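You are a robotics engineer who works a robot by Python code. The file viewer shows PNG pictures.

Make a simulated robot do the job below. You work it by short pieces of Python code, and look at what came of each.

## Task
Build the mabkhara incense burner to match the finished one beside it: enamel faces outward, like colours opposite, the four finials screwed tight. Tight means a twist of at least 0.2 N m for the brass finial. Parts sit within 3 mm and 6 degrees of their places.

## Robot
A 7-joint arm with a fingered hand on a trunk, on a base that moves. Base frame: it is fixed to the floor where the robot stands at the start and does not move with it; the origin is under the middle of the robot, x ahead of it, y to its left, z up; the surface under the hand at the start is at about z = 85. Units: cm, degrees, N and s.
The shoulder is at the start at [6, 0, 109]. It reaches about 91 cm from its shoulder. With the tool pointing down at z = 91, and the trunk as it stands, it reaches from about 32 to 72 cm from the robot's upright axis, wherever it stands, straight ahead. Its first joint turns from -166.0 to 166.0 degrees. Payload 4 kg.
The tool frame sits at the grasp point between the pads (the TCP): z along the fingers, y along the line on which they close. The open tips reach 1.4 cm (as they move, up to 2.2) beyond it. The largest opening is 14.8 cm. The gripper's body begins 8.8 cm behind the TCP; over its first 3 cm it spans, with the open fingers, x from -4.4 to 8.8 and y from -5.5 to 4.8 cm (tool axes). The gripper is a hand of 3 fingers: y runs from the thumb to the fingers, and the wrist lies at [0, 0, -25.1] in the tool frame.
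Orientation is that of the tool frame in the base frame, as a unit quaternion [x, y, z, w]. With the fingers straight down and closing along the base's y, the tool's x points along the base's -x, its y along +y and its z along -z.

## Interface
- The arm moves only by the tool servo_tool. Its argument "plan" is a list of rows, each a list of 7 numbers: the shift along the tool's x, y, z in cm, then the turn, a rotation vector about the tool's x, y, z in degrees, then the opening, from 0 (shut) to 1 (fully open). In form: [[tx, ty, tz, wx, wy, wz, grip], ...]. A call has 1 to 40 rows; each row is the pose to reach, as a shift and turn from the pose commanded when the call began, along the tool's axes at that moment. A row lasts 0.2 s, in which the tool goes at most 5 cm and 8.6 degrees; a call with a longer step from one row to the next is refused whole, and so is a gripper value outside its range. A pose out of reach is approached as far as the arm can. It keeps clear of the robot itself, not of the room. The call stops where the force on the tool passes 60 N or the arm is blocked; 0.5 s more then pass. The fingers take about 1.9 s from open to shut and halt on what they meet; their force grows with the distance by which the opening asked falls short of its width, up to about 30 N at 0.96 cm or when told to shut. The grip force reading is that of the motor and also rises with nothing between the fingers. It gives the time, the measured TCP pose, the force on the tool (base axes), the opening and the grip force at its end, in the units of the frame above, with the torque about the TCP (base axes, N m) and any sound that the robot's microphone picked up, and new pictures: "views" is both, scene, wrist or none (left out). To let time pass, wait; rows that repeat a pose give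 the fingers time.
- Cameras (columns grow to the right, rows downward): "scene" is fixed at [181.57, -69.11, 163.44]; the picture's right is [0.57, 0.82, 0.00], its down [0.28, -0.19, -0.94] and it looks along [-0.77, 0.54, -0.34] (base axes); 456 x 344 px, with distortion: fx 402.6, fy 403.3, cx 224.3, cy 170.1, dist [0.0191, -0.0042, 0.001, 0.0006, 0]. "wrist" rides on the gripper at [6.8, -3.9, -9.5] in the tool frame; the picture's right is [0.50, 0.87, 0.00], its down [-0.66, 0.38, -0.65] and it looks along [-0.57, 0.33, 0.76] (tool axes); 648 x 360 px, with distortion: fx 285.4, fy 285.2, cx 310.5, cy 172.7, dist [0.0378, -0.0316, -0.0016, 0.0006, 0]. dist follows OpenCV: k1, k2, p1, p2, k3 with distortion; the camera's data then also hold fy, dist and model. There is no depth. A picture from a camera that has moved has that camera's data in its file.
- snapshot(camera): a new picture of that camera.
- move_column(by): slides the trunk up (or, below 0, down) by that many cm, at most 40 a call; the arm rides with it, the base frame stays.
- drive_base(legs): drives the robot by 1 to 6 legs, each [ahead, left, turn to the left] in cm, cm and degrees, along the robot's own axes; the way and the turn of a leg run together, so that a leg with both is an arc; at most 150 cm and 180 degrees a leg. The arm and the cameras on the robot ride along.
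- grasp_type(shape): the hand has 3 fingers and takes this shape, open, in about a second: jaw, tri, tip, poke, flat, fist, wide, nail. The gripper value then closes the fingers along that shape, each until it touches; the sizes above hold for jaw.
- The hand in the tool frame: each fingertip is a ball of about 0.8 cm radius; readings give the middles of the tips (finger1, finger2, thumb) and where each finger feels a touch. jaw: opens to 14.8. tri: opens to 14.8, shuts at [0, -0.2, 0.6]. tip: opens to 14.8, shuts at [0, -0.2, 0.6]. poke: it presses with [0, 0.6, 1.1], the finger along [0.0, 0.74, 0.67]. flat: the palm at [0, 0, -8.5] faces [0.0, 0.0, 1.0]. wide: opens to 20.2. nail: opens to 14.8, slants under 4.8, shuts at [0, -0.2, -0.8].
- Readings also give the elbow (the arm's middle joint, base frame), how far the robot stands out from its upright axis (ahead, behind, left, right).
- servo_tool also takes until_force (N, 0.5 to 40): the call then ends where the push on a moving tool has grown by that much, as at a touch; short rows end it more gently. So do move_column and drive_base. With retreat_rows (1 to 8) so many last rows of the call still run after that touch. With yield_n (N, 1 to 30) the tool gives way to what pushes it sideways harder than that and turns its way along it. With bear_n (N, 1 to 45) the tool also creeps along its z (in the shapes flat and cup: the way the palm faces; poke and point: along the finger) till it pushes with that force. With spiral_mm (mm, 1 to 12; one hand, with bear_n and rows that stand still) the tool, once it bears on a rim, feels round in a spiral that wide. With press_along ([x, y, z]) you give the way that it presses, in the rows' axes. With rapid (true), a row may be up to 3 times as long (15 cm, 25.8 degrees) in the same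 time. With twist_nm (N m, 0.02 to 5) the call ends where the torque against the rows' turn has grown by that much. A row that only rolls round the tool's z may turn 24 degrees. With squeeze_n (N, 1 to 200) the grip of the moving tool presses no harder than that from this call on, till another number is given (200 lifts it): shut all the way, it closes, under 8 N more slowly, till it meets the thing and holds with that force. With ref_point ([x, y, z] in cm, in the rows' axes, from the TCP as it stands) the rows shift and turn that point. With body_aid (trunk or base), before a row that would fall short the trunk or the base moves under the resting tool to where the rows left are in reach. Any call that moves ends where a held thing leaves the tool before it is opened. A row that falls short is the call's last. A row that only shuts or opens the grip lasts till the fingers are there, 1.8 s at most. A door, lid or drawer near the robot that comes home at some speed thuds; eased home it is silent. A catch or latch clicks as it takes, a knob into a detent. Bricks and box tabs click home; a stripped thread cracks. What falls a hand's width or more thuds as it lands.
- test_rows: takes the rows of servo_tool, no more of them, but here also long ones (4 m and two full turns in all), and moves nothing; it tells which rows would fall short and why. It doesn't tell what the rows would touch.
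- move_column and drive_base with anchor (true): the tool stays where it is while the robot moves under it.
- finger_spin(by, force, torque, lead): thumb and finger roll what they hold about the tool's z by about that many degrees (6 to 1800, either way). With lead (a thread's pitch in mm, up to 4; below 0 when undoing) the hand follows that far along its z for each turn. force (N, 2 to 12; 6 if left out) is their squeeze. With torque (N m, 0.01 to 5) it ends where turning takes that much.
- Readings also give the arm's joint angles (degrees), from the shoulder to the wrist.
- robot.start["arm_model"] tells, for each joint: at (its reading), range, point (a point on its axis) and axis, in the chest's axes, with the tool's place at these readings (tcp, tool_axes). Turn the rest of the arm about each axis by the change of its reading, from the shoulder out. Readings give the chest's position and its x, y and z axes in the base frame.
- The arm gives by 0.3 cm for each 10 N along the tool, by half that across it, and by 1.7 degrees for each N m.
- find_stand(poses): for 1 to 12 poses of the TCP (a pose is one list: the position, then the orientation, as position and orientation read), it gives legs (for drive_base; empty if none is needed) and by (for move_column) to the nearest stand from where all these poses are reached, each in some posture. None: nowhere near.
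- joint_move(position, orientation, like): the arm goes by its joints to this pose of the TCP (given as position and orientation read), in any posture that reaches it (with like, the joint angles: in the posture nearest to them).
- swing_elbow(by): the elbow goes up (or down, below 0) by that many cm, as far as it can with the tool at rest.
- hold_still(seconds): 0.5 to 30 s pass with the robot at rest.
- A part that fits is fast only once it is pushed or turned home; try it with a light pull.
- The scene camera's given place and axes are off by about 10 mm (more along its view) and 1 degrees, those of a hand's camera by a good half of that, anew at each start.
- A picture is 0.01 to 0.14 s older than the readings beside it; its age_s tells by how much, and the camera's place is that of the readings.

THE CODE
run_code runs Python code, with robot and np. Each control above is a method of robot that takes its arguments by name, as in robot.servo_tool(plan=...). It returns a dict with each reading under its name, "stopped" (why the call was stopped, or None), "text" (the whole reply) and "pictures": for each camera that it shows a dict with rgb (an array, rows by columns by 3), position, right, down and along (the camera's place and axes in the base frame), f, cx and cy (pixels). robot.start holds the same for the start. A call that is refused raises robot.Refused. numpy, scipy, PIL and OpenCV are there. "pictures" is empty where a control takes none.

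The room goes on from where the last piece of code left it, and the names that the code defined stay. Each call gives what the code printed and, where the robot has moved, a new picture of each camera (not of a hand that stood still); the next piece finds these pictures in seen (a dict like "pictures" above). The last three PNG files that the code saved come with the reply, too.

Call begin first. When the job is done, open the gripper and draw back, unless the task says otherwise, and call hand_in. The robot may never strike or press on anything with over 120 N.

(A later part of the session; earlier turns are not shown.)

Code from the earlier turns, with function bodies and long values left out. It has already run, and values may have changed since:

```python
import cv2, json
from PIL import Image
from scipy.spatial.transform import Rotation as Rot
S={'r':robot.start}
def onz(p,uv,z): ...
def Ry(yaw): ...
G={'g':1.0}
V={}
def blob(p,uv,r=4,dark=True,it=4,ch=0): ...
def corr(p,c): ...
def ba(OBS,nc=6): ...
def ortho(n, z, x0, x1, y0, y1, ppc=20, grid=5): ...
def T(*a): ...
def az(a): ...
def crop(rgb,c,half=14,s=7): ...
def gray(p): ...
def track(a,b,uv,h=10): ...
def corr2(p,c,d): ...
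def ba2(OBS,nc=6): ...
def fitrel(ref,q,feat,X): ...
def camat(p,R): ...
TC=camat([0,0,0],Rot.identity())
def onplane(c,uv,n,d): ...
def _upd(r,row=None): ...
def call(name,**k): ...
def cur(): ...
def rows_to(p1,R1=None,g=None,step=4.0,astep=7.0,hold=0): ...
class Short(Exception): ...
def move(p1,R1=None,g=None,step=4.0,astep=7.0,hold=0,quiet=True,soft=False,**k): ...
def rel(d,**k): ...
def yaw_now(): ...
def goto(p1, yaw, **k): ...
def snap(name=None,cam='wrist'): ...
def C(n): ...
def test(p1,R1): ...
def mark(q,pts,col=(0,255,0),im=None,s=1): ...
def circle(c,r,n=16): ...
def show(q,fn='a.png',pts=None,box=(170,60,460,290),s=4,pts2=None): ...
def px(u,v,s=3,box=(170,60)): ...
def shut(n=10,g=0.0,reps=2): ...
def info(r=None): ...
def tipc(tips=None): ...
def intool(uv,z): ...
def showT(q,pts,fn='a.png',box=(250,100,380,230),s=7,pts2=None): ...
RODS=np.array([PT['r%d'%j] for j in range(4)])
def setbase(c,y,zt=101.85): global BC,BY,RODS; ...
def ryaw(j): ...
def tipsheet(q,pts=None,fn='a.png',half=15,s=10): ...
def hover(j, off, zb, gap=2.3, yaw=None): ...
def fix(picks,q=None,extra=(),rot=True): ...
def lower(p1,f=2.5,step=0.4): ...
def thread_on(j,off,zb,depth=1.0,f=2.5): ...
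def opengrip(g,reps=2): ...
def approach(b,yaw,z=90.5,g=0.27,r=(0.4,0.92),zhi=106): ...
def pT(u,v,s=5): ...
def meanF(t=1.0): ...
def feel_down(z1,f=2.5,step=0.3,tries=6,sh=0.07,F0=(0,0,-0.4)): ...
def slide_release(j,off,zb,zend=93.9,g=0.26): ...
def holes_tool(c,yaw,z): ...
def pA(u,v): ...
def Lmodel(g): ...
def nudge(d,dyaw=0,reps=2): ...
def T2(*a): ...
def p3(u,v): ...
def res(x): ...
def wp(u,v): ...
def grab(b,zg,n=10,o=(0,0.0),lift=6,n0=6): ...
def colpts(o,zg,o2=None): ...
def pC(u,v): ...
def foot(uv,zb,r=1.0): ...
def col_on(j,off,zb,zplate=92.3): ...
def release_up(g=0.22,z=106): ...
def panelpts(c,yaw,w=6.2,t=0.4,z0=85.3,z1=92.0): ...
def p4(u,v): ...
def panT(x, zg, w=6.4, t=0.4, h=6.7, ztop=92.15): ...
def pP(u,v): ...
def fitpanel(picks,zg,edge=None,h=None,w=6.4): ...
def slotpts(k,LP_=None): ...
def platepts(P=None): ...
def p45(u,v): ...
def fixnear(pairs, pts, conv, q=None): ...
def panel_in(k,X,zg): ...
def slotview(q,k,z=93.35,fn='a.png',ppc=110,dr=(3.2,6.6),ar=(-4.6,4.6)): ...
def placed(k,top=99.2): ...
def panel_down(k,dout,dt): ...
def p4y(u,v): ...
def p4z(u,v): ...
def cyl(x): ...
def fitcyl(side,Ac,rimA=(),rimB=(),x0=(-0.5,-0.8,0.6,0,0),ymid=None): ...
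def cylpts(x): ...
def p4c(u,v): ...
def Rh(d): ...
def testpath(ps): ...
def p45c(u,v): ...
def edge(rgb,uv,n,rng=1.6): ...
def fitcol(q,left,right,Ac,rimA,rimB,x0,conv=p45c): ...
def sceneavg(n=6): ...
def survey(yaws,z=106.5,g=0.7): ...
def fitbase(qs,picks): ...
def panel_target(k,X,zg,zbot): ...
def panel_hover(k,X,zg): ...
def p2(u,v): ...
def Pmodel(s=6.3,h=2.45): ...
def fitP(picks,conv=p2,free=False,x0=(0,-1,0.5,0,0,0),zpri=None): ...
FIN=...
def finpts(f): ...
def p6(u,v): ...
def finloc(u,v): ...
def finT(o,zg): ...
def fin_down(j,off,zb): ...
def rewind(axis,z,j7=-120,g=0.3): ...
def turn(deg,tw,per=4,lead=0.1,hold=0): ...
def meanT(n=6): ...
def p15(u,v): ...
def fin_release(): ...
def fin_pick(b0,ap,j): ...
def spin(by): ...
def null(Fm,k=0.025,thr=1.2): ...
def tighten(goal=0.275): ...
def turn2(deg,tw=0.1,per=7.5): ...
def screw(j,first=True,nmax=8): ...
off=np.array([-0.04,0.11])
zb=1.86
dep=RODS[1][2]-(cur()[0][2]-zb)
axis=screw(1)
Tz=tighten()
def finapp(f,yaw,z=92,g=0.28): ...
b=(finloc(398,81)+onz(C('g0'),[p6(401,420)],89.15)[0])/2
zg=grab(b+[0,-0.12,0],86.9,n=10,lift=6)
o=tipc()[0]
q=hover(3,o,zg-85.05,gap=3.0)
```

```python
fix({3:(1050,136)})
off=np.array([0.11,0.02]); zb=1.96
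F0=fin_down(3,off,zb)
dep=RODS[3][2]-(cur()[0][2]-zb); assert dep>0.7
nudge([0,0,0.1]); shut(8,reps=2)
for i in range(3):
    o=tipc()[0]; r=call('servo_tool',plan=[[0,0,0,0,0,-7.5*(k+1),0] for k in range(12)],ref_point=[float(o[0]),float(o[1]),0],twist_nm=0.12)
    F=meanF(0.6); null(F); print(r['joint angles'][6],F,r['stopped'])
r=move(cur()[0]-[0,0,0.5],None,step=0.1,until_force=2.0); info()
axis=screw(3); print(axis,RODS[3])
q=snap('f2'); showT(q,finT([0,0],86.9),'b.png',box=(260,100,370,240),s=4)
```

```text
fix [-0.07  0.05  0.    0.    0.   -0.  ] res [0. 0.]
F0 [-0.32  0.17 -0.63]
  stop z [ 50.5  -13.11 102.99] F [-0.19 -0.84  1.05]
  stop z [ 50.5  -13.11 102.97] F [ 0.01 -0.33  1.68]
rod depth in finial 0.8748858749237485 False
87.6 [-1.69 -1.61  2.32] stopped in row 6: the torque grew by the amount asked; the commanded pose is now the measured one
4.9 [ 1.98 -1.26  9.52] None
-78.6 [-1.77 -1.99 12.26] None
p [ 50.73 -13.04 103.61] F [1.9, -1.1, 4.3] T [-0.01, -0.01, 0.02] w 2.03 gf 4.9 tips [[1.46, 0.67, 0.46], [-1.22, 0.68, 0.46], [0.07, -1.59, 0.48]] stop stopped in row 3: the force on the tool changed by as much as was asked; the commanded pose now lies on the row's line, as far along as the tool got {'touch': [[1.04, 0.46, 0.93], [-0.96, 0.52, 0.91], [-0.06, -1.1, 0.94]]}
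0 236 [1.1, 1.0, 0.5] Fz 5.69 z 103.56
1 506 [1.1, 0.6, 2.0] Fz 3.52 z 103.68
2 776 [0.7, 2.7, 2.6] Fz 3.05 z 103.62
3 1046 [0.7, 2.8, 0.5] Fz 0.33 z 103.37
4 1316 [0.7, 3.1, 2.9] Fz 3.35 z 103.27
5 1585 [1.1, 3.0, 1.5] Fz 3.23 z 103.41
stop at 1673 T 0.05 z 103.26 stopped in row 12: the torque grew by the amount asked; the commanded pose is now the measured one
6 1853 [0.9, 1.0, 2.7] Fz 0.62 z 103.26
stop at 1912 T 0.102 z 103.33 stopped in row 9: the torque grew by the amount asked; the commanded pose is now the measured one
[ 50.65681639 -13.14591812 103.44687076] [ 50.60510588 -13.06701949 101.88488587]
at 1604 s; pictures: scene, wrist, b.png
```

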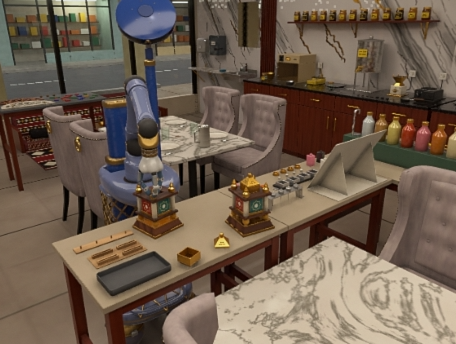

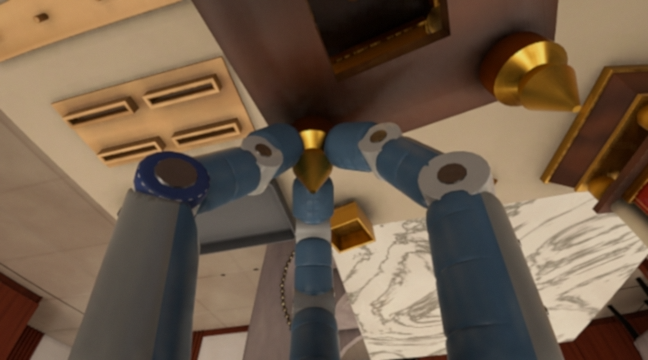

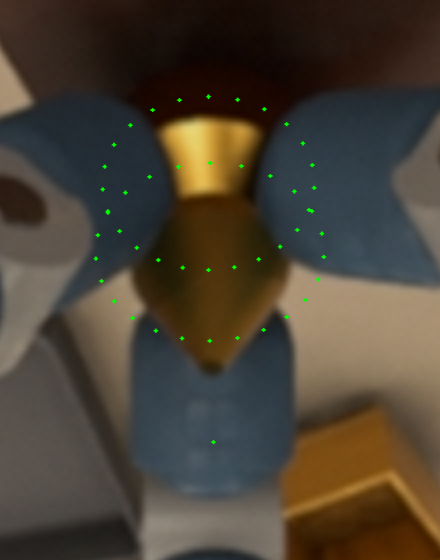

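```python
opengrip(0.27,2); rewind(axis,103.3,j7=-80,g=0.27); move([axis[0],axis[1],102.35],None,step=0.3,hold=2); info()
q=snap('f3'); zrel=cur()[0][2]-100.55+85.05; i1=showT(q,finT([0,0],zrel),None,box=(260,100,370,240),s=4)
shut(6,reps=3); info(); Tz=tighten(); print(Tz); info()
q=snap('f4'); i3=showT(q,finT([0,0],zrel),None,box=(260,100,370,240),s=4)
Image.fromarray(np.hstack([i1,i3])).save('b.png')
```

```text
p [ 50.69 -13.18 102.31] F [-0.04, -0.26, -0.08] T [-0.04, 0.01, 0.02] w 4.0 gf 0.1 tips [[2.42, 1.34, 0.65], [-2.34, 1.44, 0.59], [-0.05, -2.82, 0.62]] stop None {}
p [ 50.72 -13.21 102.29] F [0.1, -0.35, 0.11] T [0.02, -0.01, 0.04] w 2.08 gf 4.5 tips [[1.75, 1.01, 0.66], [-1.63, 0.94, 0.65], [0.1, -1.82, 0.64]] stop None {'touch': [[1.24, 0.64, 0.54], [-1.03, 0.57, 0.56], [0.09, -1.18, 0.63]]}
[(8, 0.18, 2.9), (16, 0.208, 3.2), (20, 0.226, 3.6), (25, 0.233, 5.8), (31, 0.244, 3.3), (36, 0.232, 2.7), (41, 0.268, 3.0), (45, 0.274, 3.2), (50, 0.299, 6.0)]
0.29900000000000004
p [ 50.68 -13.23 102.22] F [-1.83, -0.31, -5.9] T [0.0, 0.02, 0.31] w 2.0 gf 23.9 tips [[1.61, 0.96, 0.61], [-1.51, 0.8, 0.44], [-0.01, -1.68, 0.59]] stop None {'touch': [[1.26, 0.78, 0.57], [-1.12, 0.55, 0.44], [0.0, -1.14, 0.56]]}
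at 1680 s; pictures: scene, wrist, b.png
```

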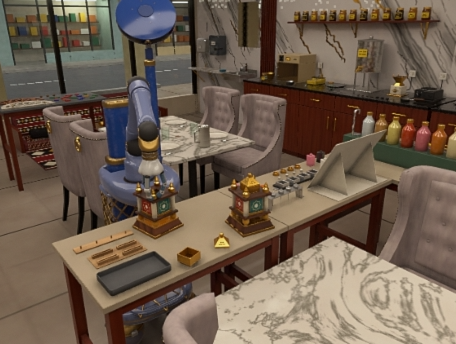

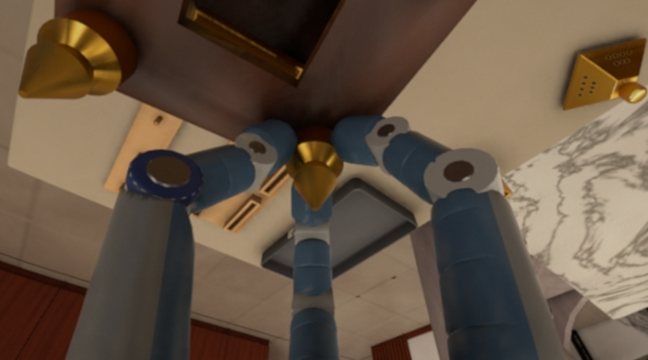

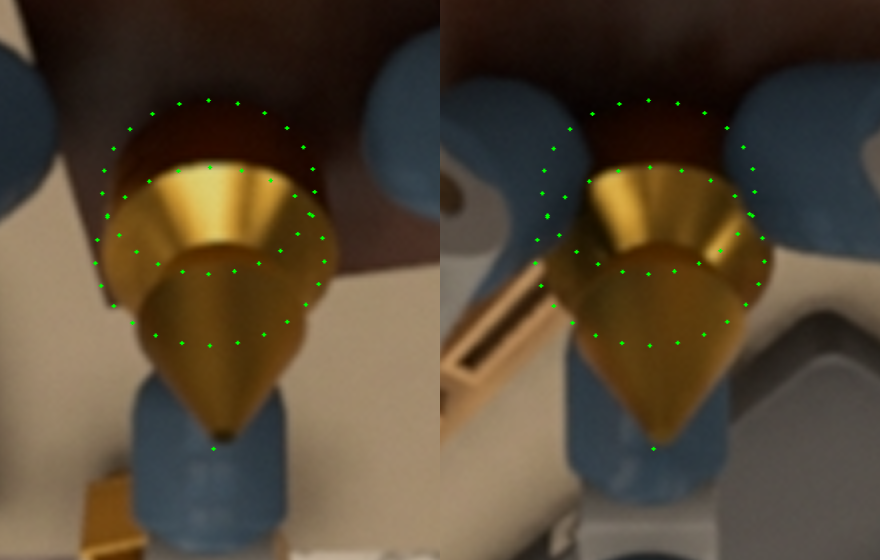

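```python
opengrip(0.3,3); info(); p=cur()[0]
r=move([p[0],p[1],110],None,step=1.5,until_force=4); assert not r['stopped']
goto([56,-12,110],-30,g=0.8); call('swing_elbow',by=10)
def lean(yaw,tilt,azi): return Rot.from_rotvec(-az(azi+90)*np.radians(tilt))*Ry(yaw)
print(lean(0,15,0).apply([0,0,1]))
move([66,-12,98],Ry(-30),hold=2); q=snap('k0')
move([66,-3,98],Ry(-80),hold=2); q=snap('k1')
move([64,0,99],Ry(-10),hold=2); q=snap('k2')
show('k0','a.png',box=(200,100,600,330),s=3.5); show('k1','b.png',box=(200,60,600,290),s=3.5); show('k2','c.png',box=(60,100,460,330),s=3.5)
for t in (0,8,12,16): print(t,test([75,-11.5,88.5],lean(-70,t,-10)).split('\n')[0],'|',test([72.3,3.65,89.5],lean(-30,t,0)).split('\n')[0])
```

```text
p [ 50.67 -13.22 102.22] F [-0.22, 0.05, -0.24] T [0.0, -0.01, 0.0] w 4.51 gf 0.0 tips [[2.57, 1.51, 0.56], [-2.55, 1.46, 0.66], [-0.02, -3.0, 0.59]] stop None {}
[ 2.58819045e-01 -1.58480958e-17 -9.65925826e-01]
0 would fall short: row 1 (row 1: the arm is stretched; short by 6.0 cm and 18.0 degrees; no clear posture reaches the last pose from here; it does with the base 10.0 cm ahead and 0.0 to the left; it does with the tool turned by [10.0, -28.0, 0.0] degrees about the base axes; with body_aid the robot looks for a place from which the rows are in reach) | would fall short: row 1 (row 1: the arm is stretched; short by 0.5 cm and 1.0 degrees; the last pose is in reach with the trunk moved by 5.0 cm; with body_aid the robot looks for a place from which the rows are in reach)
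8 every row is in reach | every row is in reach
12 every row is in reach | every row is in reach
16 every row is in reach | every row is in reach
at 1694 s; pictures: scene, wrist, a.png, b.png, c.png
```

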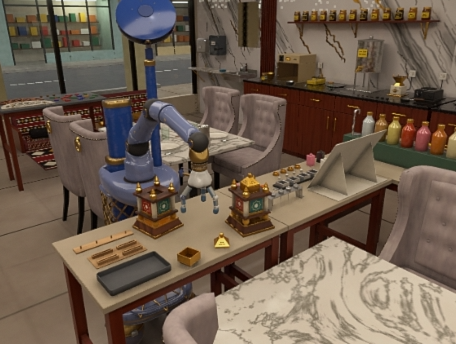

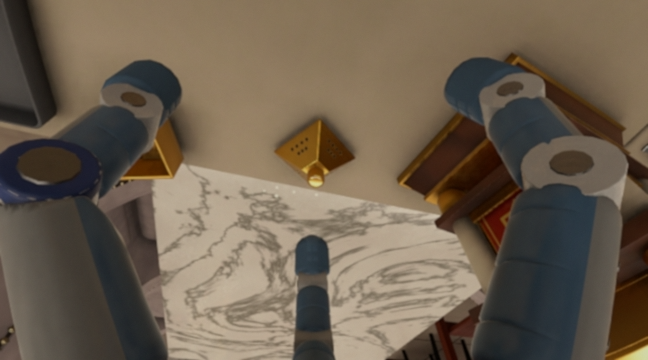

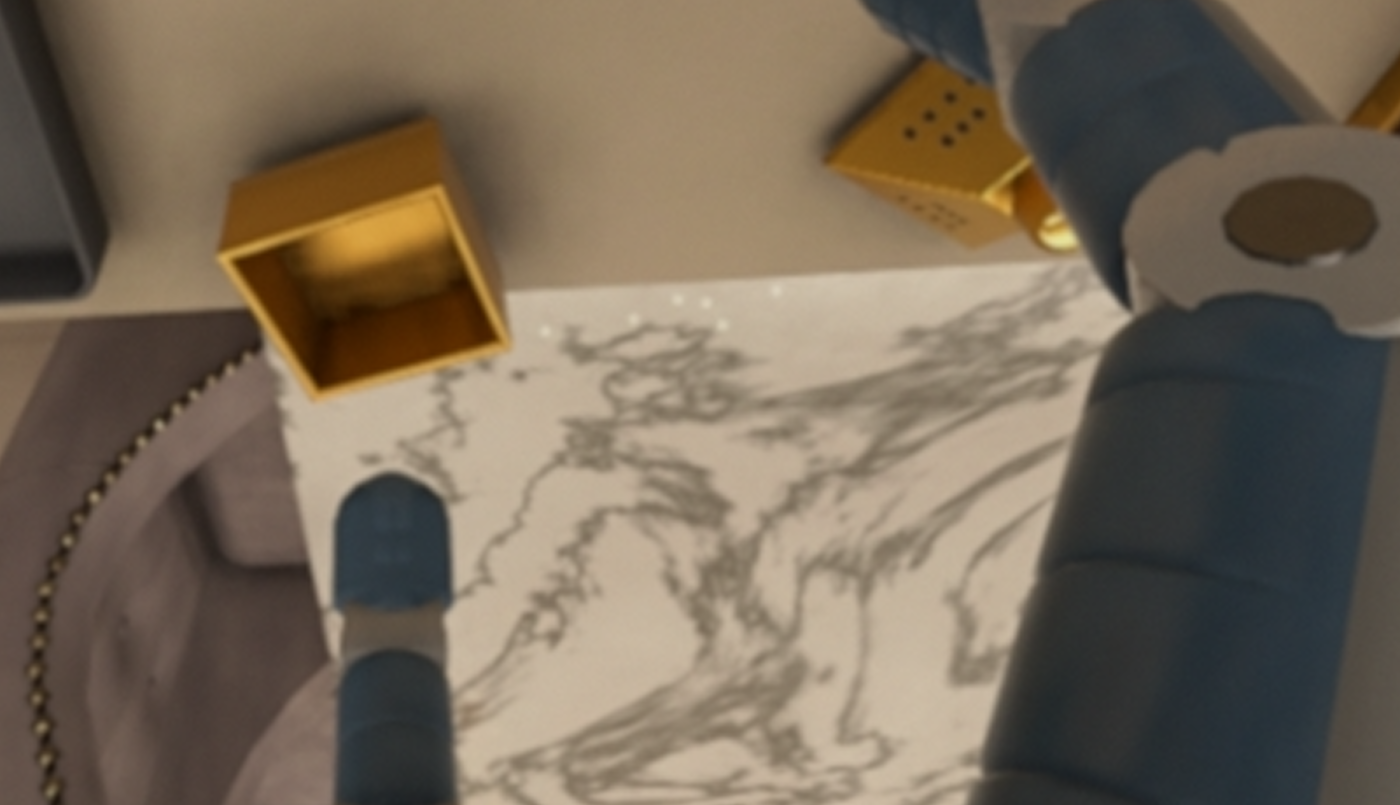

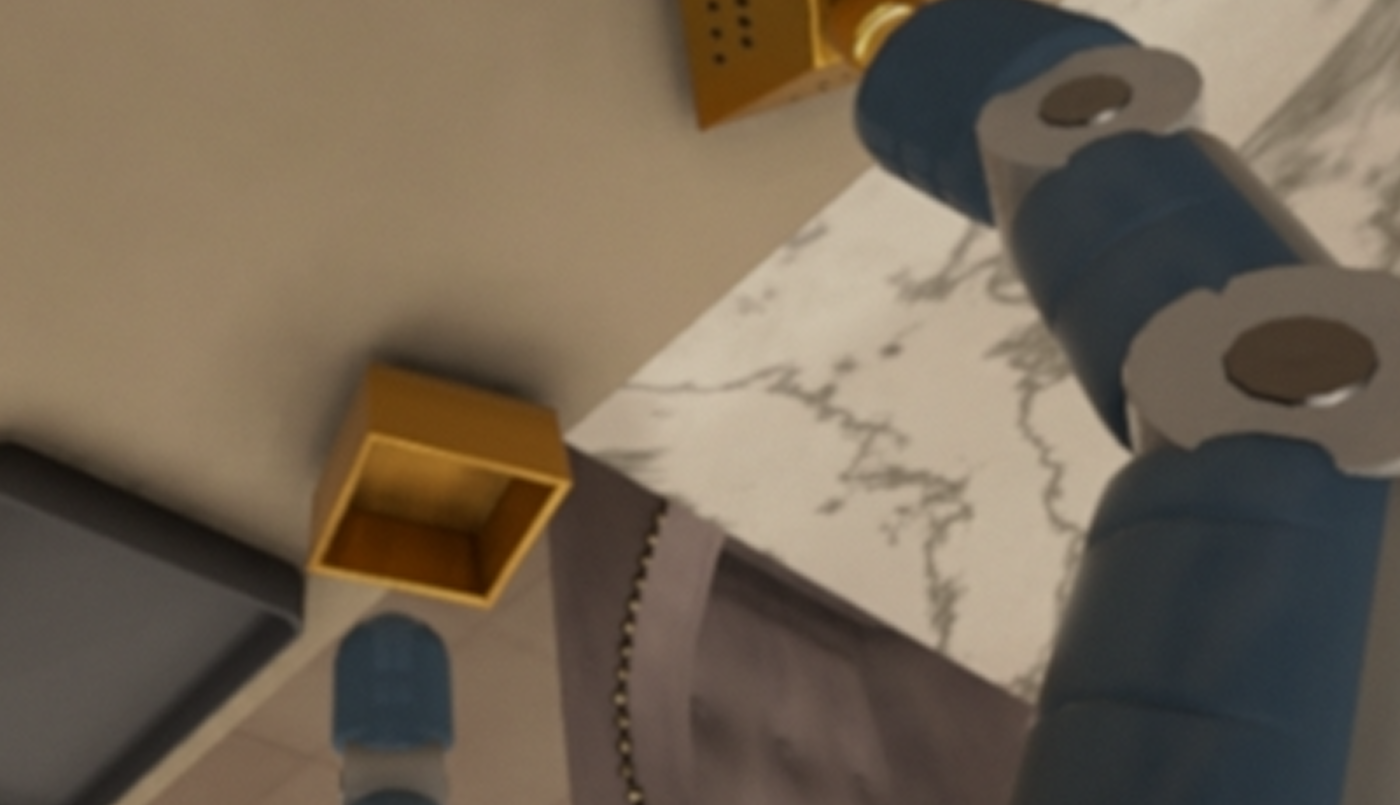

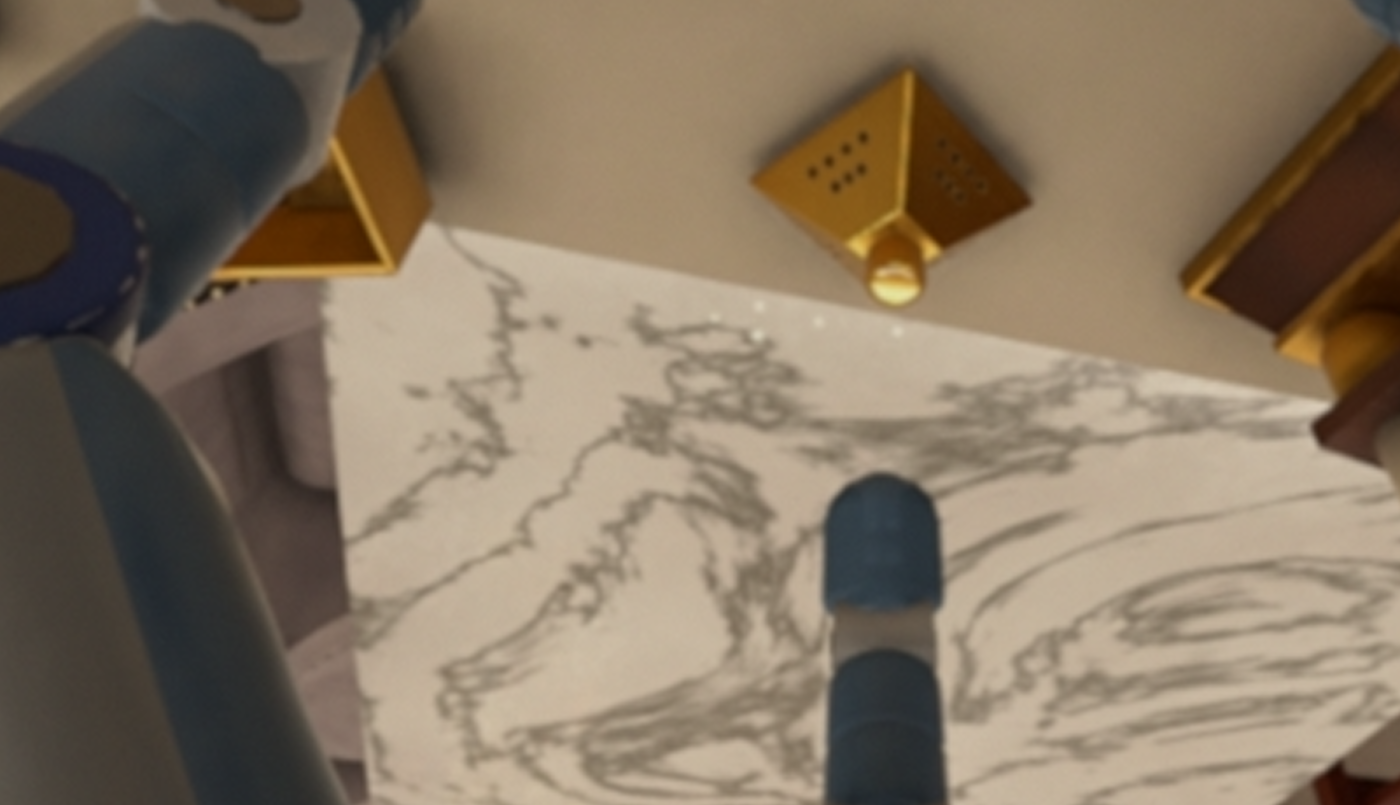

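```python
k0=lambda u,v:('k0',px(u,v,3.5,(200,100)))
k1=lambda u,v:('k1',px(u,v,3.5,(200,60)))
k2=lambda u,v:('k2',px(u,v,3.5,(60,100)))
for a,b in [((443,183),(371,433)),((513,348),(572,482)),((315,403),(490,608)),((218,255),(308,570))]:
    print(T2(k0(*a),k1(*b)))
print(cur())
```

```text
(array([ 71.72, -10.63,  88.83]), [[0.0, -0.0], [0.0, 0.0]])
(array([77.14, -8.58, 88.86]), [[0.0, -0.4], [0.2, 0.3]])
(array([ 79.18, -13.95,  88.95]), [[0.1, -0.4], [0.2, 0.4]])
(array([ 73.77, -16.04,  88.9 ]), [[0.1, -0.4], [0.1, 0.3]])
(array([6.39030836e+01, 5.23080466e-02, 9.90345273e+01]), Rotation.from_matrix(array([[-9.84938394e-01,  1.72903953e-01, -7.63206404e-04],
                            [ 1.72902956e-01,  9.84938108e-01,  1.22092087e-03],
                            [ 9.62813115e-04,  1.07057120e-03, -9.99998963e-01]])))
at 1694 s; pictures: none, as the robot has not moved
```

```python
show(V['k0'],'a.png',box=(200,100,460,300),s=3.5)
show(V['k1'],'b.png',box=(200,60,460,290),s=3.5)
show(V['k2'],'c.png',box=(60,100,400,300),s=3.5)
print(TC['position'],TC['along'])
for n in ['k0','k1','k2']: print(n,C(n)['position'])
print(S['r']['text'])
```

```text
[ 7.03800009 -4.21622796 -9.62789554] [-0.56306964  0.33062602  0.75738961]
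k0 [ 57.93029833 -12.02968228 107.43666686]
k1 [ 60.488305     3.0641018  107.86053273]
k2 [ 56.24943266  -2.89527942 108.66467538]
t: 1694.3
position: [63.97, 0.06, 99.03]
orientation: [0.086, 0.996, 0.001, -0.001]
contact_force: [0.6, 0.7, 0.7]
mean force: [0.56, -0.29, 0.24]
torque: [0.01, 0.01, 0.02]
grip_width: 11.42
grip_force: 0.0
shape: tip
fingertips: [[5.82, 3.5, 0.59], [-5.77, 3.31, 0.61], [0.02, -6.75, 0.56]]
joint angles: [4.6, 44.3, 8.6, 64.0, -6.2, 72.1, -76.6]
elbow: [32.15, -1.37, 130.52]
joints allow a turn about the tool's z of: [270.0, -110.0]
trunk travel left (down, up): [-52.5, 6.5]
robot x, y, heading: [-0.24, -0.27, 0.2]
stands out: [72.0, 28.5, 30.8, 26.1]
chest position: [0.13, 0.04, 108.96]
chest axes: [[1.0, 0.0, -0.0001], [0.0, 1.0, 0.0], [0.0001, 0.0, 1.0]]
at 1694 s; pictures: a.png, b.png, c.png
```

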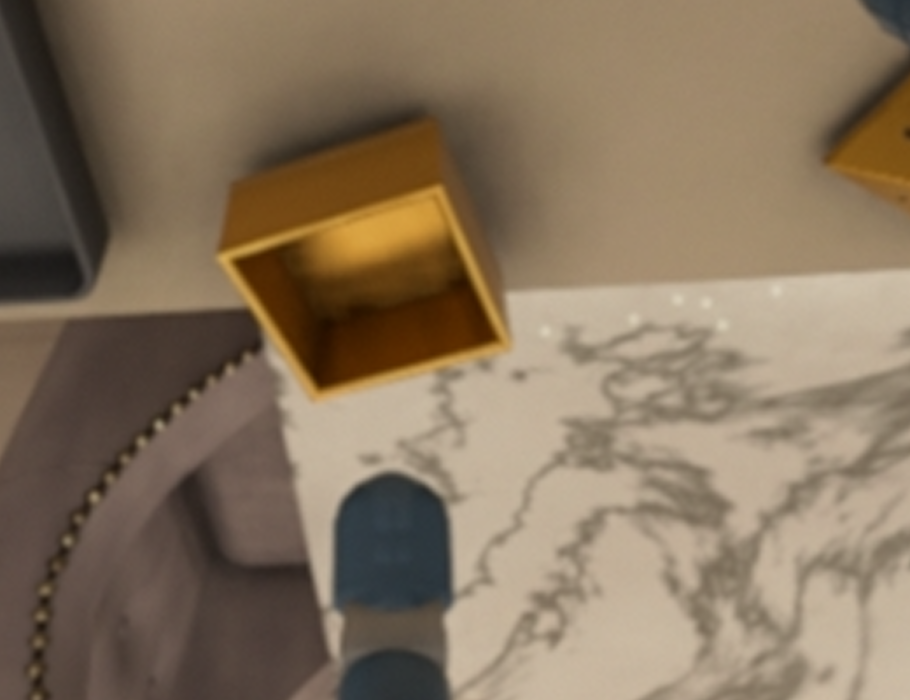

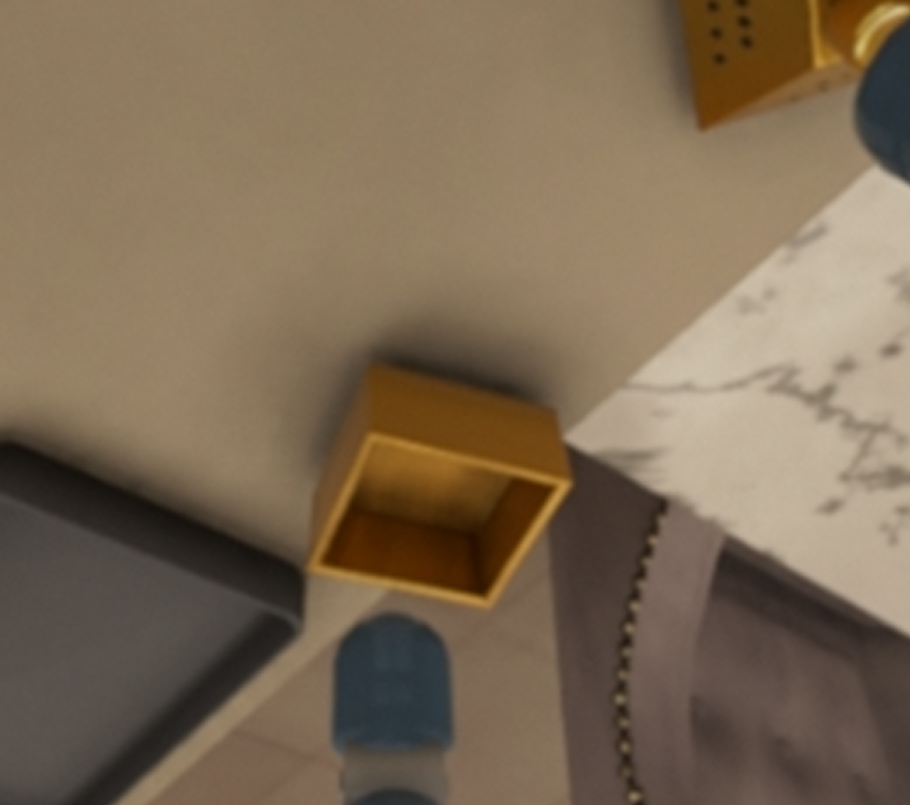

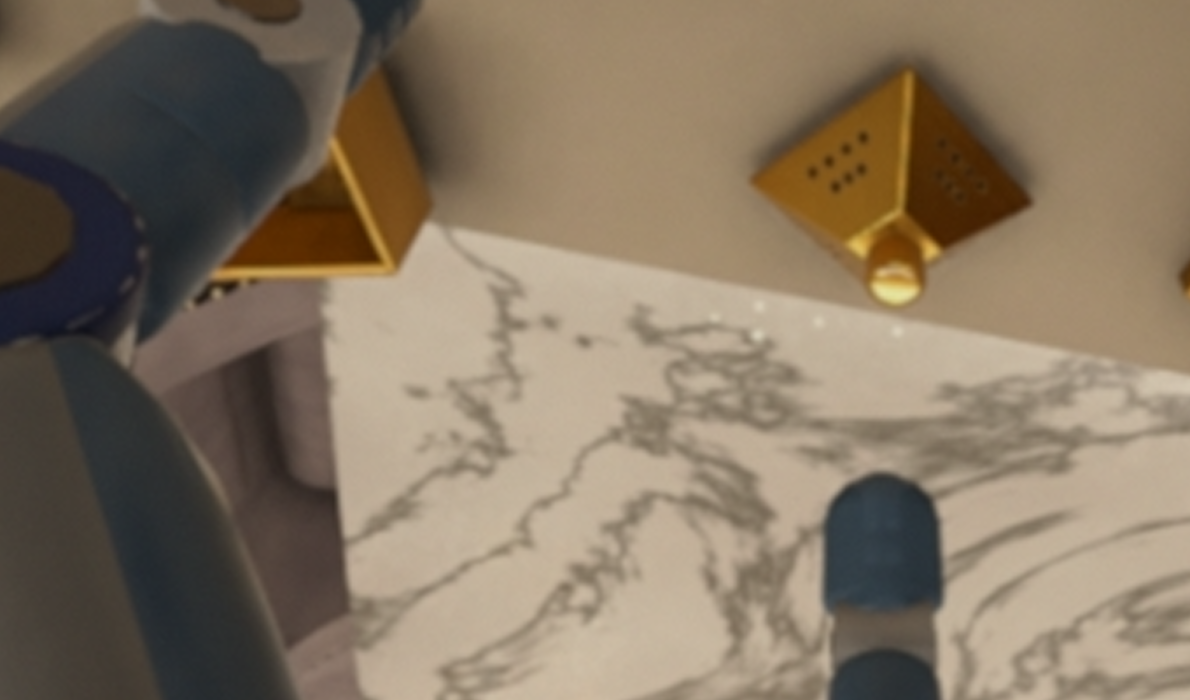

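```python
CC=np.array([75.45,-12.30]); cy=20.9
print(onz(C('k0'),np.array([px(232,183,3.5,(200,100)),px(435,118,3.5,(200,100))]),85.8))
print(T2(k0(435,118),k1(372,365)))
for tilt in [10,12,14]:
    Rg=lean(cy-90,tilt,cy)
    pg=np.r_[CC,87.8]-Rg.apply([0,0.6,0.6])
    print(tilt,pg.round(2))
    print(test(pg,Rg)); print(test(pg-Rg.apply([0,0,4]),Rg)); print(test(pg+[0,0,2],Rg))
    print([ (pg+Rg.apply(t)).round(2) for t in ([3.7,2.1,.6],[-3.7,2.1,.6],[0,-3.1,.6])])
```

```text
[[ 73.93063926 -16.06353494  85.8       ]
 [ 71.91463843 -10.67608339  85.8       ]]
(array([ 71.81, -10.68,  85.92]), [[0.0, -0.2], [0.1, 0.2]])
10 [ 74.8  -12.55  88.29]
every row is in reach
fingertips at the last pose, as now bent (base frame): [[76.0, -5.9, 88.2], [80.0, -16.8, 88.2], [68.7, -14.9, 86.5]]
every row is in reach
fingertips at the last pose, as now bent (base frame): [[75.3, -6.2, 92.1], [79.4, -17.0, 92.1], [68.1, -15.1, 90.4]]
every row is in reach
fingertips at the last pose, as now bent (base frame): [[76.0, -5.9, 90.2], [80.0, -16.8, 90.2], [68.7, -14.9, 88.5]]
[array([75.51, -8.32, 88.06]), array([ 78.15, -15.23,  88.06]), array([ 72.05, -13.6 ,  87.16])]
12 [ 74.79 -12.55  88.26]
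every row is in reach
fingertips at the last pose, as now bent (base frame): [[76.0, -5.9, 88.3], [80.0, -16.8, 88.3], [68.8, -14.9, 86.2]]
every row is in reach
fingertips at the last pose, as now bent (base frame): [[75.2, -6.2, 92.2], [79.2, -17.1, 92.2], [68.0, -15.2, 90.1]]
every row is in reach
fingertips at the last pose, as now bent (base frame): [[76.0, -5.9, 90.3], [80.0, -16.8, 90.3], [68.8, -14.9, 88.2]]
[array([75.5 , -8.32, 88.11]), array([ 78.14, -15.23,  88.11]), array([ 72.07, -13.59,  87.03])]
14 [ 74.77 -12.56  88.24]
every row is in reach
fingertips at the last pose, as now bent (base frame): [[75.9, -5.9, 88.4], [80.0, -16.8, 88.4], [68.8, -14.9, 86.0]]
every row is in reach
fingertips at the last pose, as now bent (base frame): [[75.0, -6.3, 92.3], [79.1, -17.2, 92.3], [67.9, -15.2, 89.9]]
every row is in reach
fingertips at the last pose, as now bent (base frame): [[75.9, -5.9, 90.4], [80.0, -16.8, 90.4], [68.8, -14.9, 88.0]]
[array([75.49, -8.32, 88.16]), array([ 78.13, -15.24,  88.16]), array([ 72.1 , -13.58,  86.9 ])]
at 1694 s; pictures: scene, wrist
```

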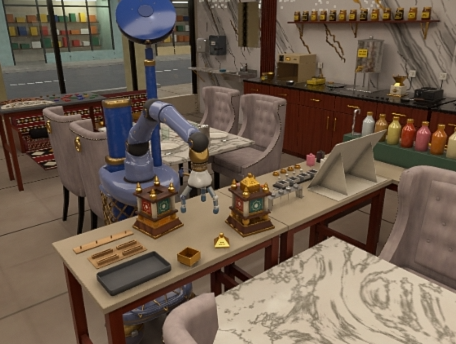

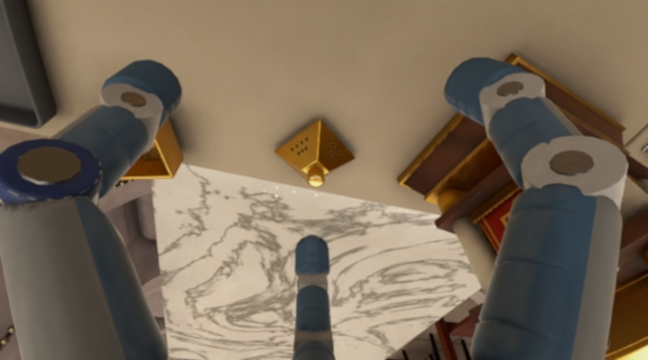

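```python
TILT=10
Rg=lean(cy-90,TILT,cy)
pg=np.r_[CC,87.8]-Rg.apply([0,0.6,0.6])
move([69,-9,98.5],Ry(-40),g=0.65)
r=move(pg-Rg.apply([0,0,6]),Rg,hold=2); info()
q=snap('c0')
def sq(c,yaw,h,z): return np.array([[*(np.array(c[:2])+h*np.sqrt(2)*az(yaw+45+90*i)[:2]),z] for i in range(4)])
show(q,'a.png',pts=np.r_[sq(CC,cy,2.9,88.88),sq(CC,cy,2.9,85.9)],box=(170,40,460,270),s=3.5)
print(S['r']['joint angles'],S['r']['fingertips'])
```

```text
p [ 73.79 -12.66  94.15] F [0.56, -0.09, -0.01] T [0.01, -0.02, -0.03] w 9.52 gf 0.1 tips [[4.85, 2.81, 0.52], [-4.8, 2.76, 0.63], [0.04, -5.6, 0.54]] stop None {}
[13.0, 69.5, 1.7, 24.3, 4.1, 77.9, -34.3] [[4.85, 2.81, 0.52], [-4.8, 2.76, 0.63], [0.04, -5.6, 0.54]]
at 1697 s; pictures: scene, wrist, a.png
```

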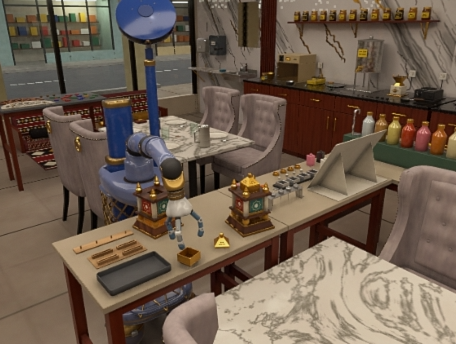

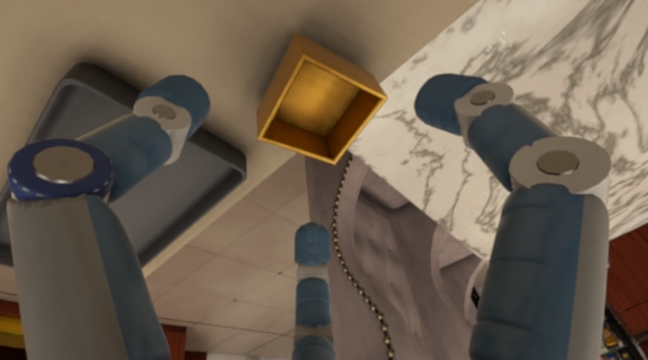

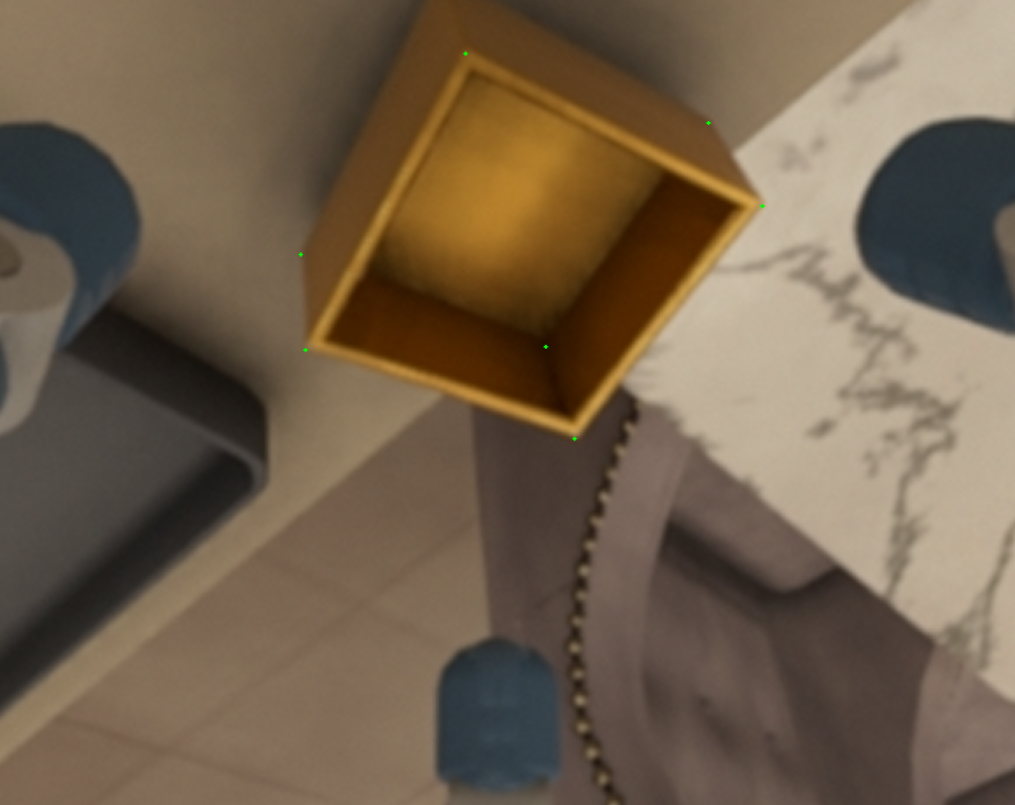

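```python
r=move(pg,Rg,step=1,until_force=4); info()
q=snap('c1')
show(q,'a.png',pts=np.r_[sq(CC,cy,2.9,88.88),sq(CC,cy,2.9,85.9)],box=(150,40,480,300),s=3)
if not r['stopped']:
    r=shut(4,reps=3); info(); print(r['text'])
    q=snap('c2'); show(q,'b.png',pts=np.r_[sq(CC,cy,2.9,88.88),sq(CC,cy,2.9,85.9)],box=(150,40,480,300),s=3)
```

```text
p [ 74.82 -12.58  88.28] F [-0.8, 0.4, 0.2] T [-0.02, -0.01, 0.01] w 9.52 gf 0.1 tips [[4.85, 2.81, 0.52], [-4.8, 2.76, 0.63], [0.04, -5.6, 0.54]] stop None {}
p [ 74.81 -12.61  88.23] F [-0.03, 0.13, 0.04] T [0.0, -0.03, -0.02] w 5.23 gf 4.0 tips [[3.67, 1.97, 0.58], [-3.41, 1.89, 0.64], [0.02, -2.87, 0.56]] stop None {'touch': [[3.0, 2.04, 0.57], [-2.71, 1.88, 0.6], [-0.05, -2.21, 0.72]]}
t: 1703.2
position: [74.87, -12.63, 88.25]
orientation: [0.563, 0.822, 0.072, 0.05]
contact_force: [-0.7, -0.6, 0.0]
mean force: [-0.03, 0.13, 0.04]
torque: [0.0, -0.03, -0.02]
grip_width: 5.23
grip_force: 4.0
shape: tip
fingertips: [[3.67, 1.97, 0.58], [-3.41, 1.89, 0.64], [0.02, -2.87, 0.56]]
touch: [[3.0, 2.04, 0.57], [-2.71, 1.88, 0.6], [-0.05, -2.21, 0.72]]
joint angles: [12.5, 80.8, 0.5, 12.6, 5.2, 78.3, -34.4]
elbow: [39.22, -7.27, 111.09]
joints allow a turn about the tool's z of: [0.0, -20.0]
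trunk travel left (down, up): [-52.5, 6.5]
robot x, y, heading: [-0.24, -0.27, 0.2]
stands out: [80.5, 28.5, 30.8, 26.1]
chest position: [-0.02, 0.06, 109.41]
chest axes: [[1.0, 0.0, -0.0002], [0.0, 1.0, 0.0], [0.0002, 0.0, 1.0]]
at 1703 s; pictures: scene, wrist, a.png, b.png
```

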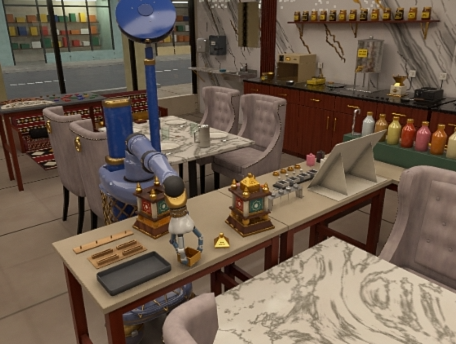

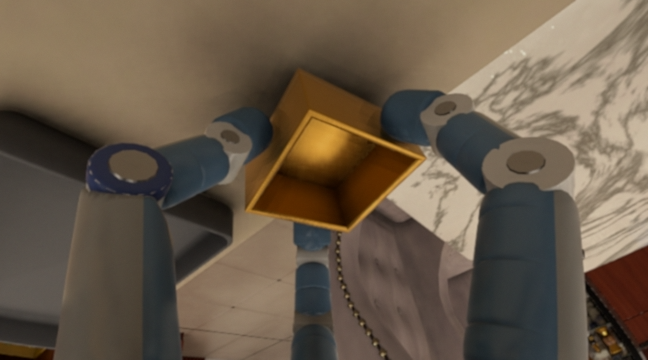

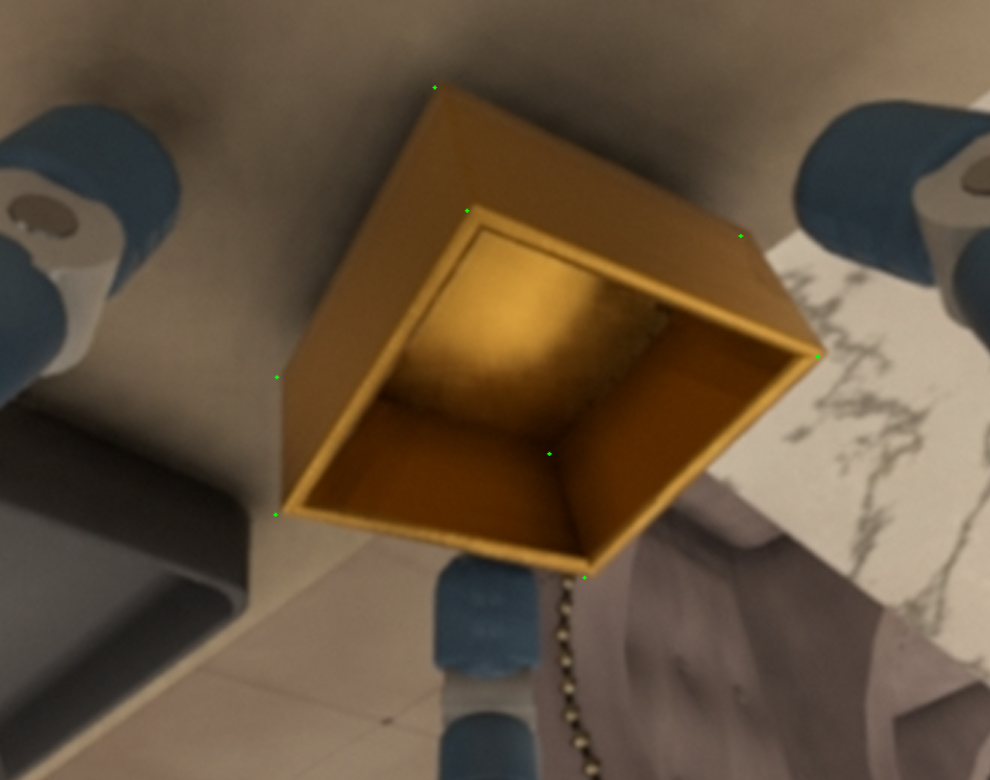

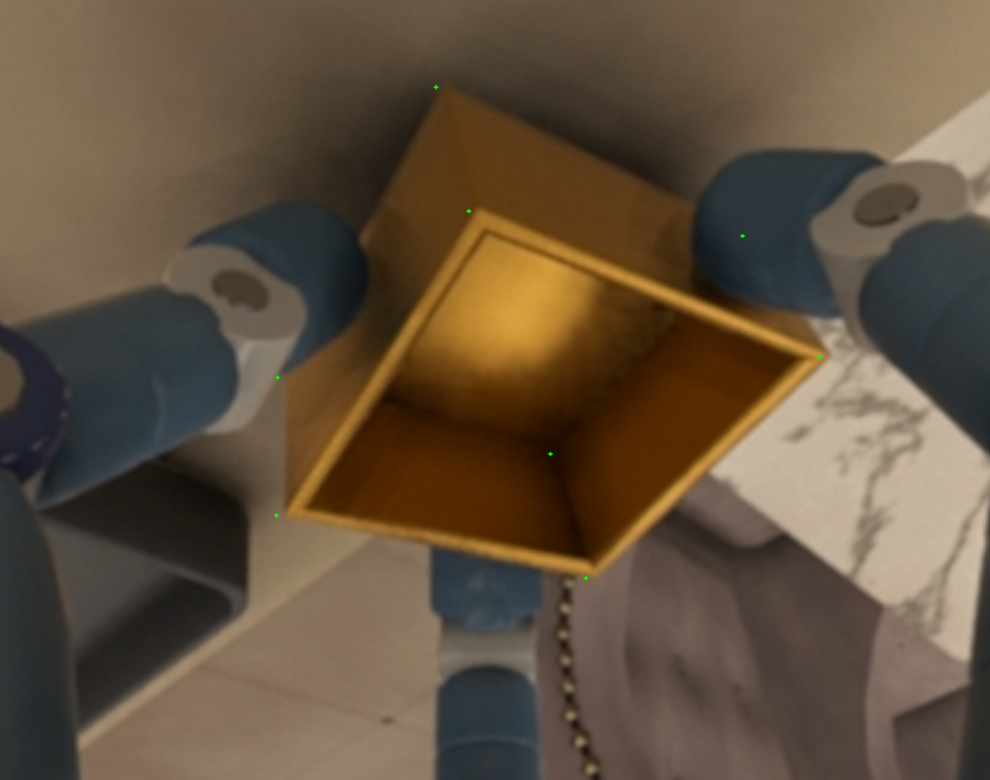

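```python
im=seen['scene']['rgb']; Image.fromarray(cv2.resize(im[130:290,110:250],None,fx=6,fy=6,interpolation=cv2.INTER_CUBIC)).save('c.png')
r=shut(10,reps=3); info(); q=snap('c3')
r=rel([-0.3,0.05,1.5],step=0.5,hold=3); info(); print(S['r']['elbow'])
q=snap('c4'); 
a=show(V['c3'],None,box=(200,40,460,280),s=2.5); b=show(q,None,box=(200,40,460,280),s=2.5)
Image.fromarray(np.hstack([a,b])).save('a.png')
```

```text
p [ 74.77 -12.62  88.12] F [-0.1, 0.06, -0.02] T [-0.03, 0.0, 0.01] w 5.26 gf 10.3 tips [[3.46, 2.02, 0.61], [-3.25, 1.75, 0.66], [0.1, -2.75, 0.53]] stop None {'touch': [[2.96, 2.05, 0.6], [-2.74, 1.81, 0.64], [0.04, -2.11, 0.62]]}
p [ 74.54 -12.56  89.64] F [-0.33, 0.11, -1.48] T [-0.01, 0.0, 0.02] w 5.25 gf 9.8 tips [[3.46, 2.02, 0.61], [-3.3, 1.9, 0.64], [-0.08, -2.58, 0.48]] stop None {'touch': [[3.0, 2.01, 0.53], [-2.79, 1.87, 0.63], [-0.08, -2.17, 0.65]]}
[39.12, -7.45, 111.36]
at 1706 s; pictures: scene, wrist, c.png, a.png
```

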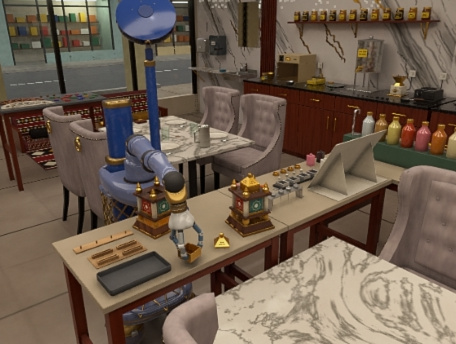

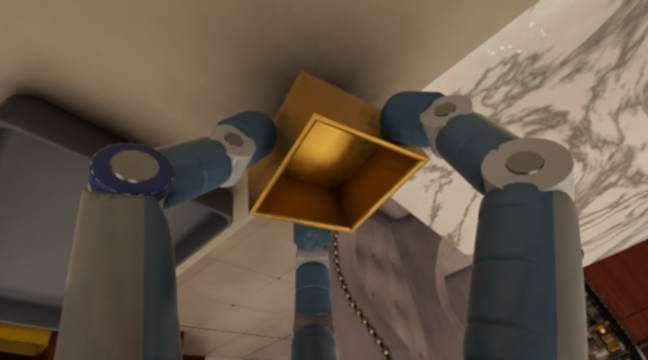

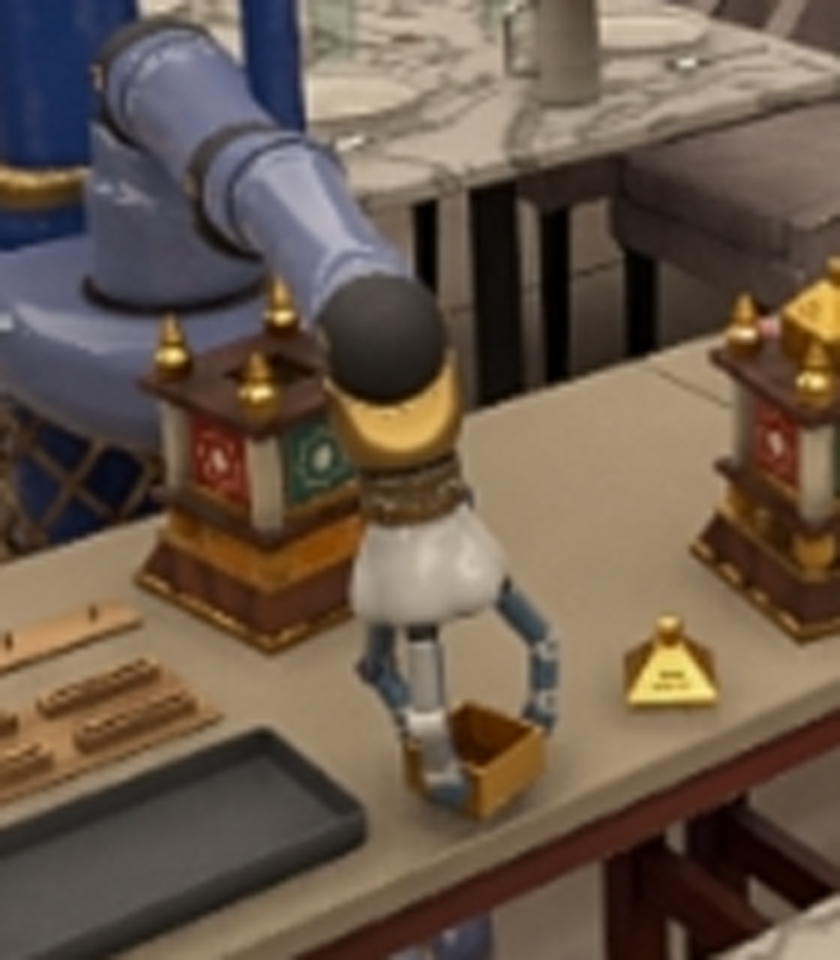

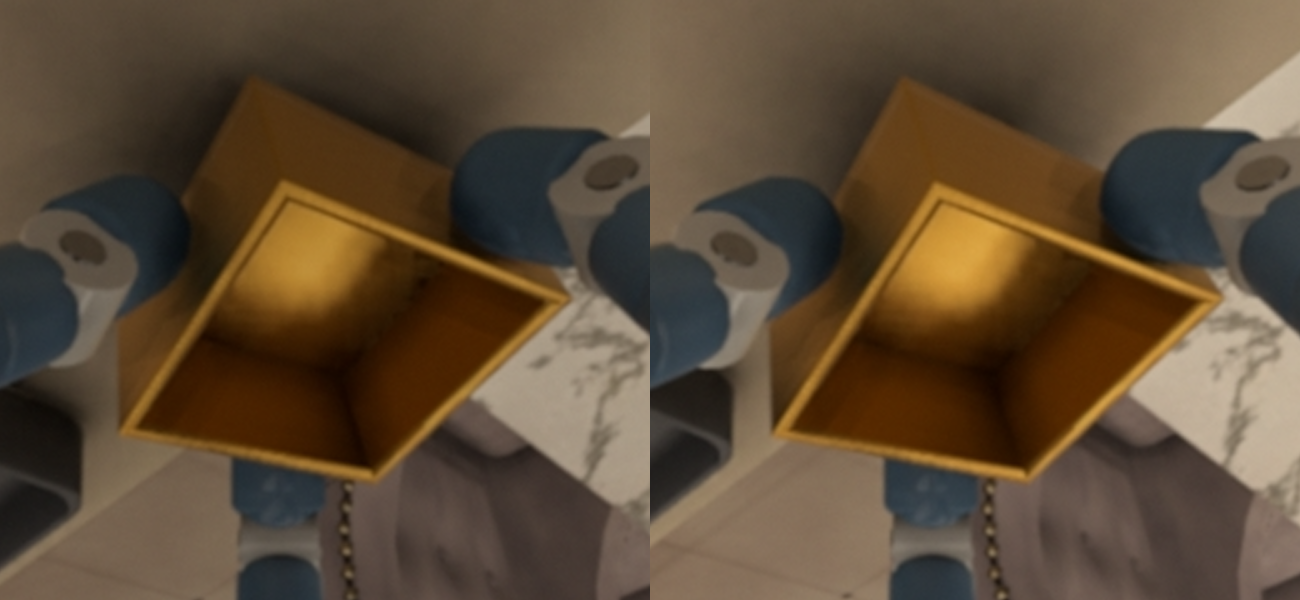

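```python
for p in [(72,-12.2,93),(68,-11.6,101),(65,-11,111)]:
    print(test(p,Rg).split('\n')[0]); r=move(p,Rg,step=1.5); print(cur()[0].round(2),S['r']['elbow'])
meanF(1.0); info()
q=snap('c5'); show(q,'a.png',box=(230,50,440,250),s=5)
im=snap('s','scene')['rgb']; Image.fromarray(cv2.resize(im[120:270,115:295],None,fx=6,fy=6,interpolation=cv2.INTER_CUBIC)).save('c.png')
```

```text
every row is in reach
[ 72.06 -12.14  92.94] [36.27, -7.5, 121.91]
every row is in reach
[ 68.08 -11.63 100.98] [32.26, -7.32, 129.16]
every row is in reach
[ 65.02 -10.97 111.07] [29.07, -6.2, 132.66]
p [ 65.02 -10.97 111.07] F [0.12, -0.08, -1.38] T [-0.03, -0.02, 0.0] w 5.18 gf 9.4 tips [[3.49, 2.14, 0.62], [-3.26, 2.0, 0.6], [-0.08, -2.58, 0.48]] stop None {'touch': [[2.95, 2.09, 0.58], [-2.74, 1.99, 0.64], [-0.04, -2.04, 0.56]]}
at 1711 s; pictures: scene, wrist, a.png, c.png
```

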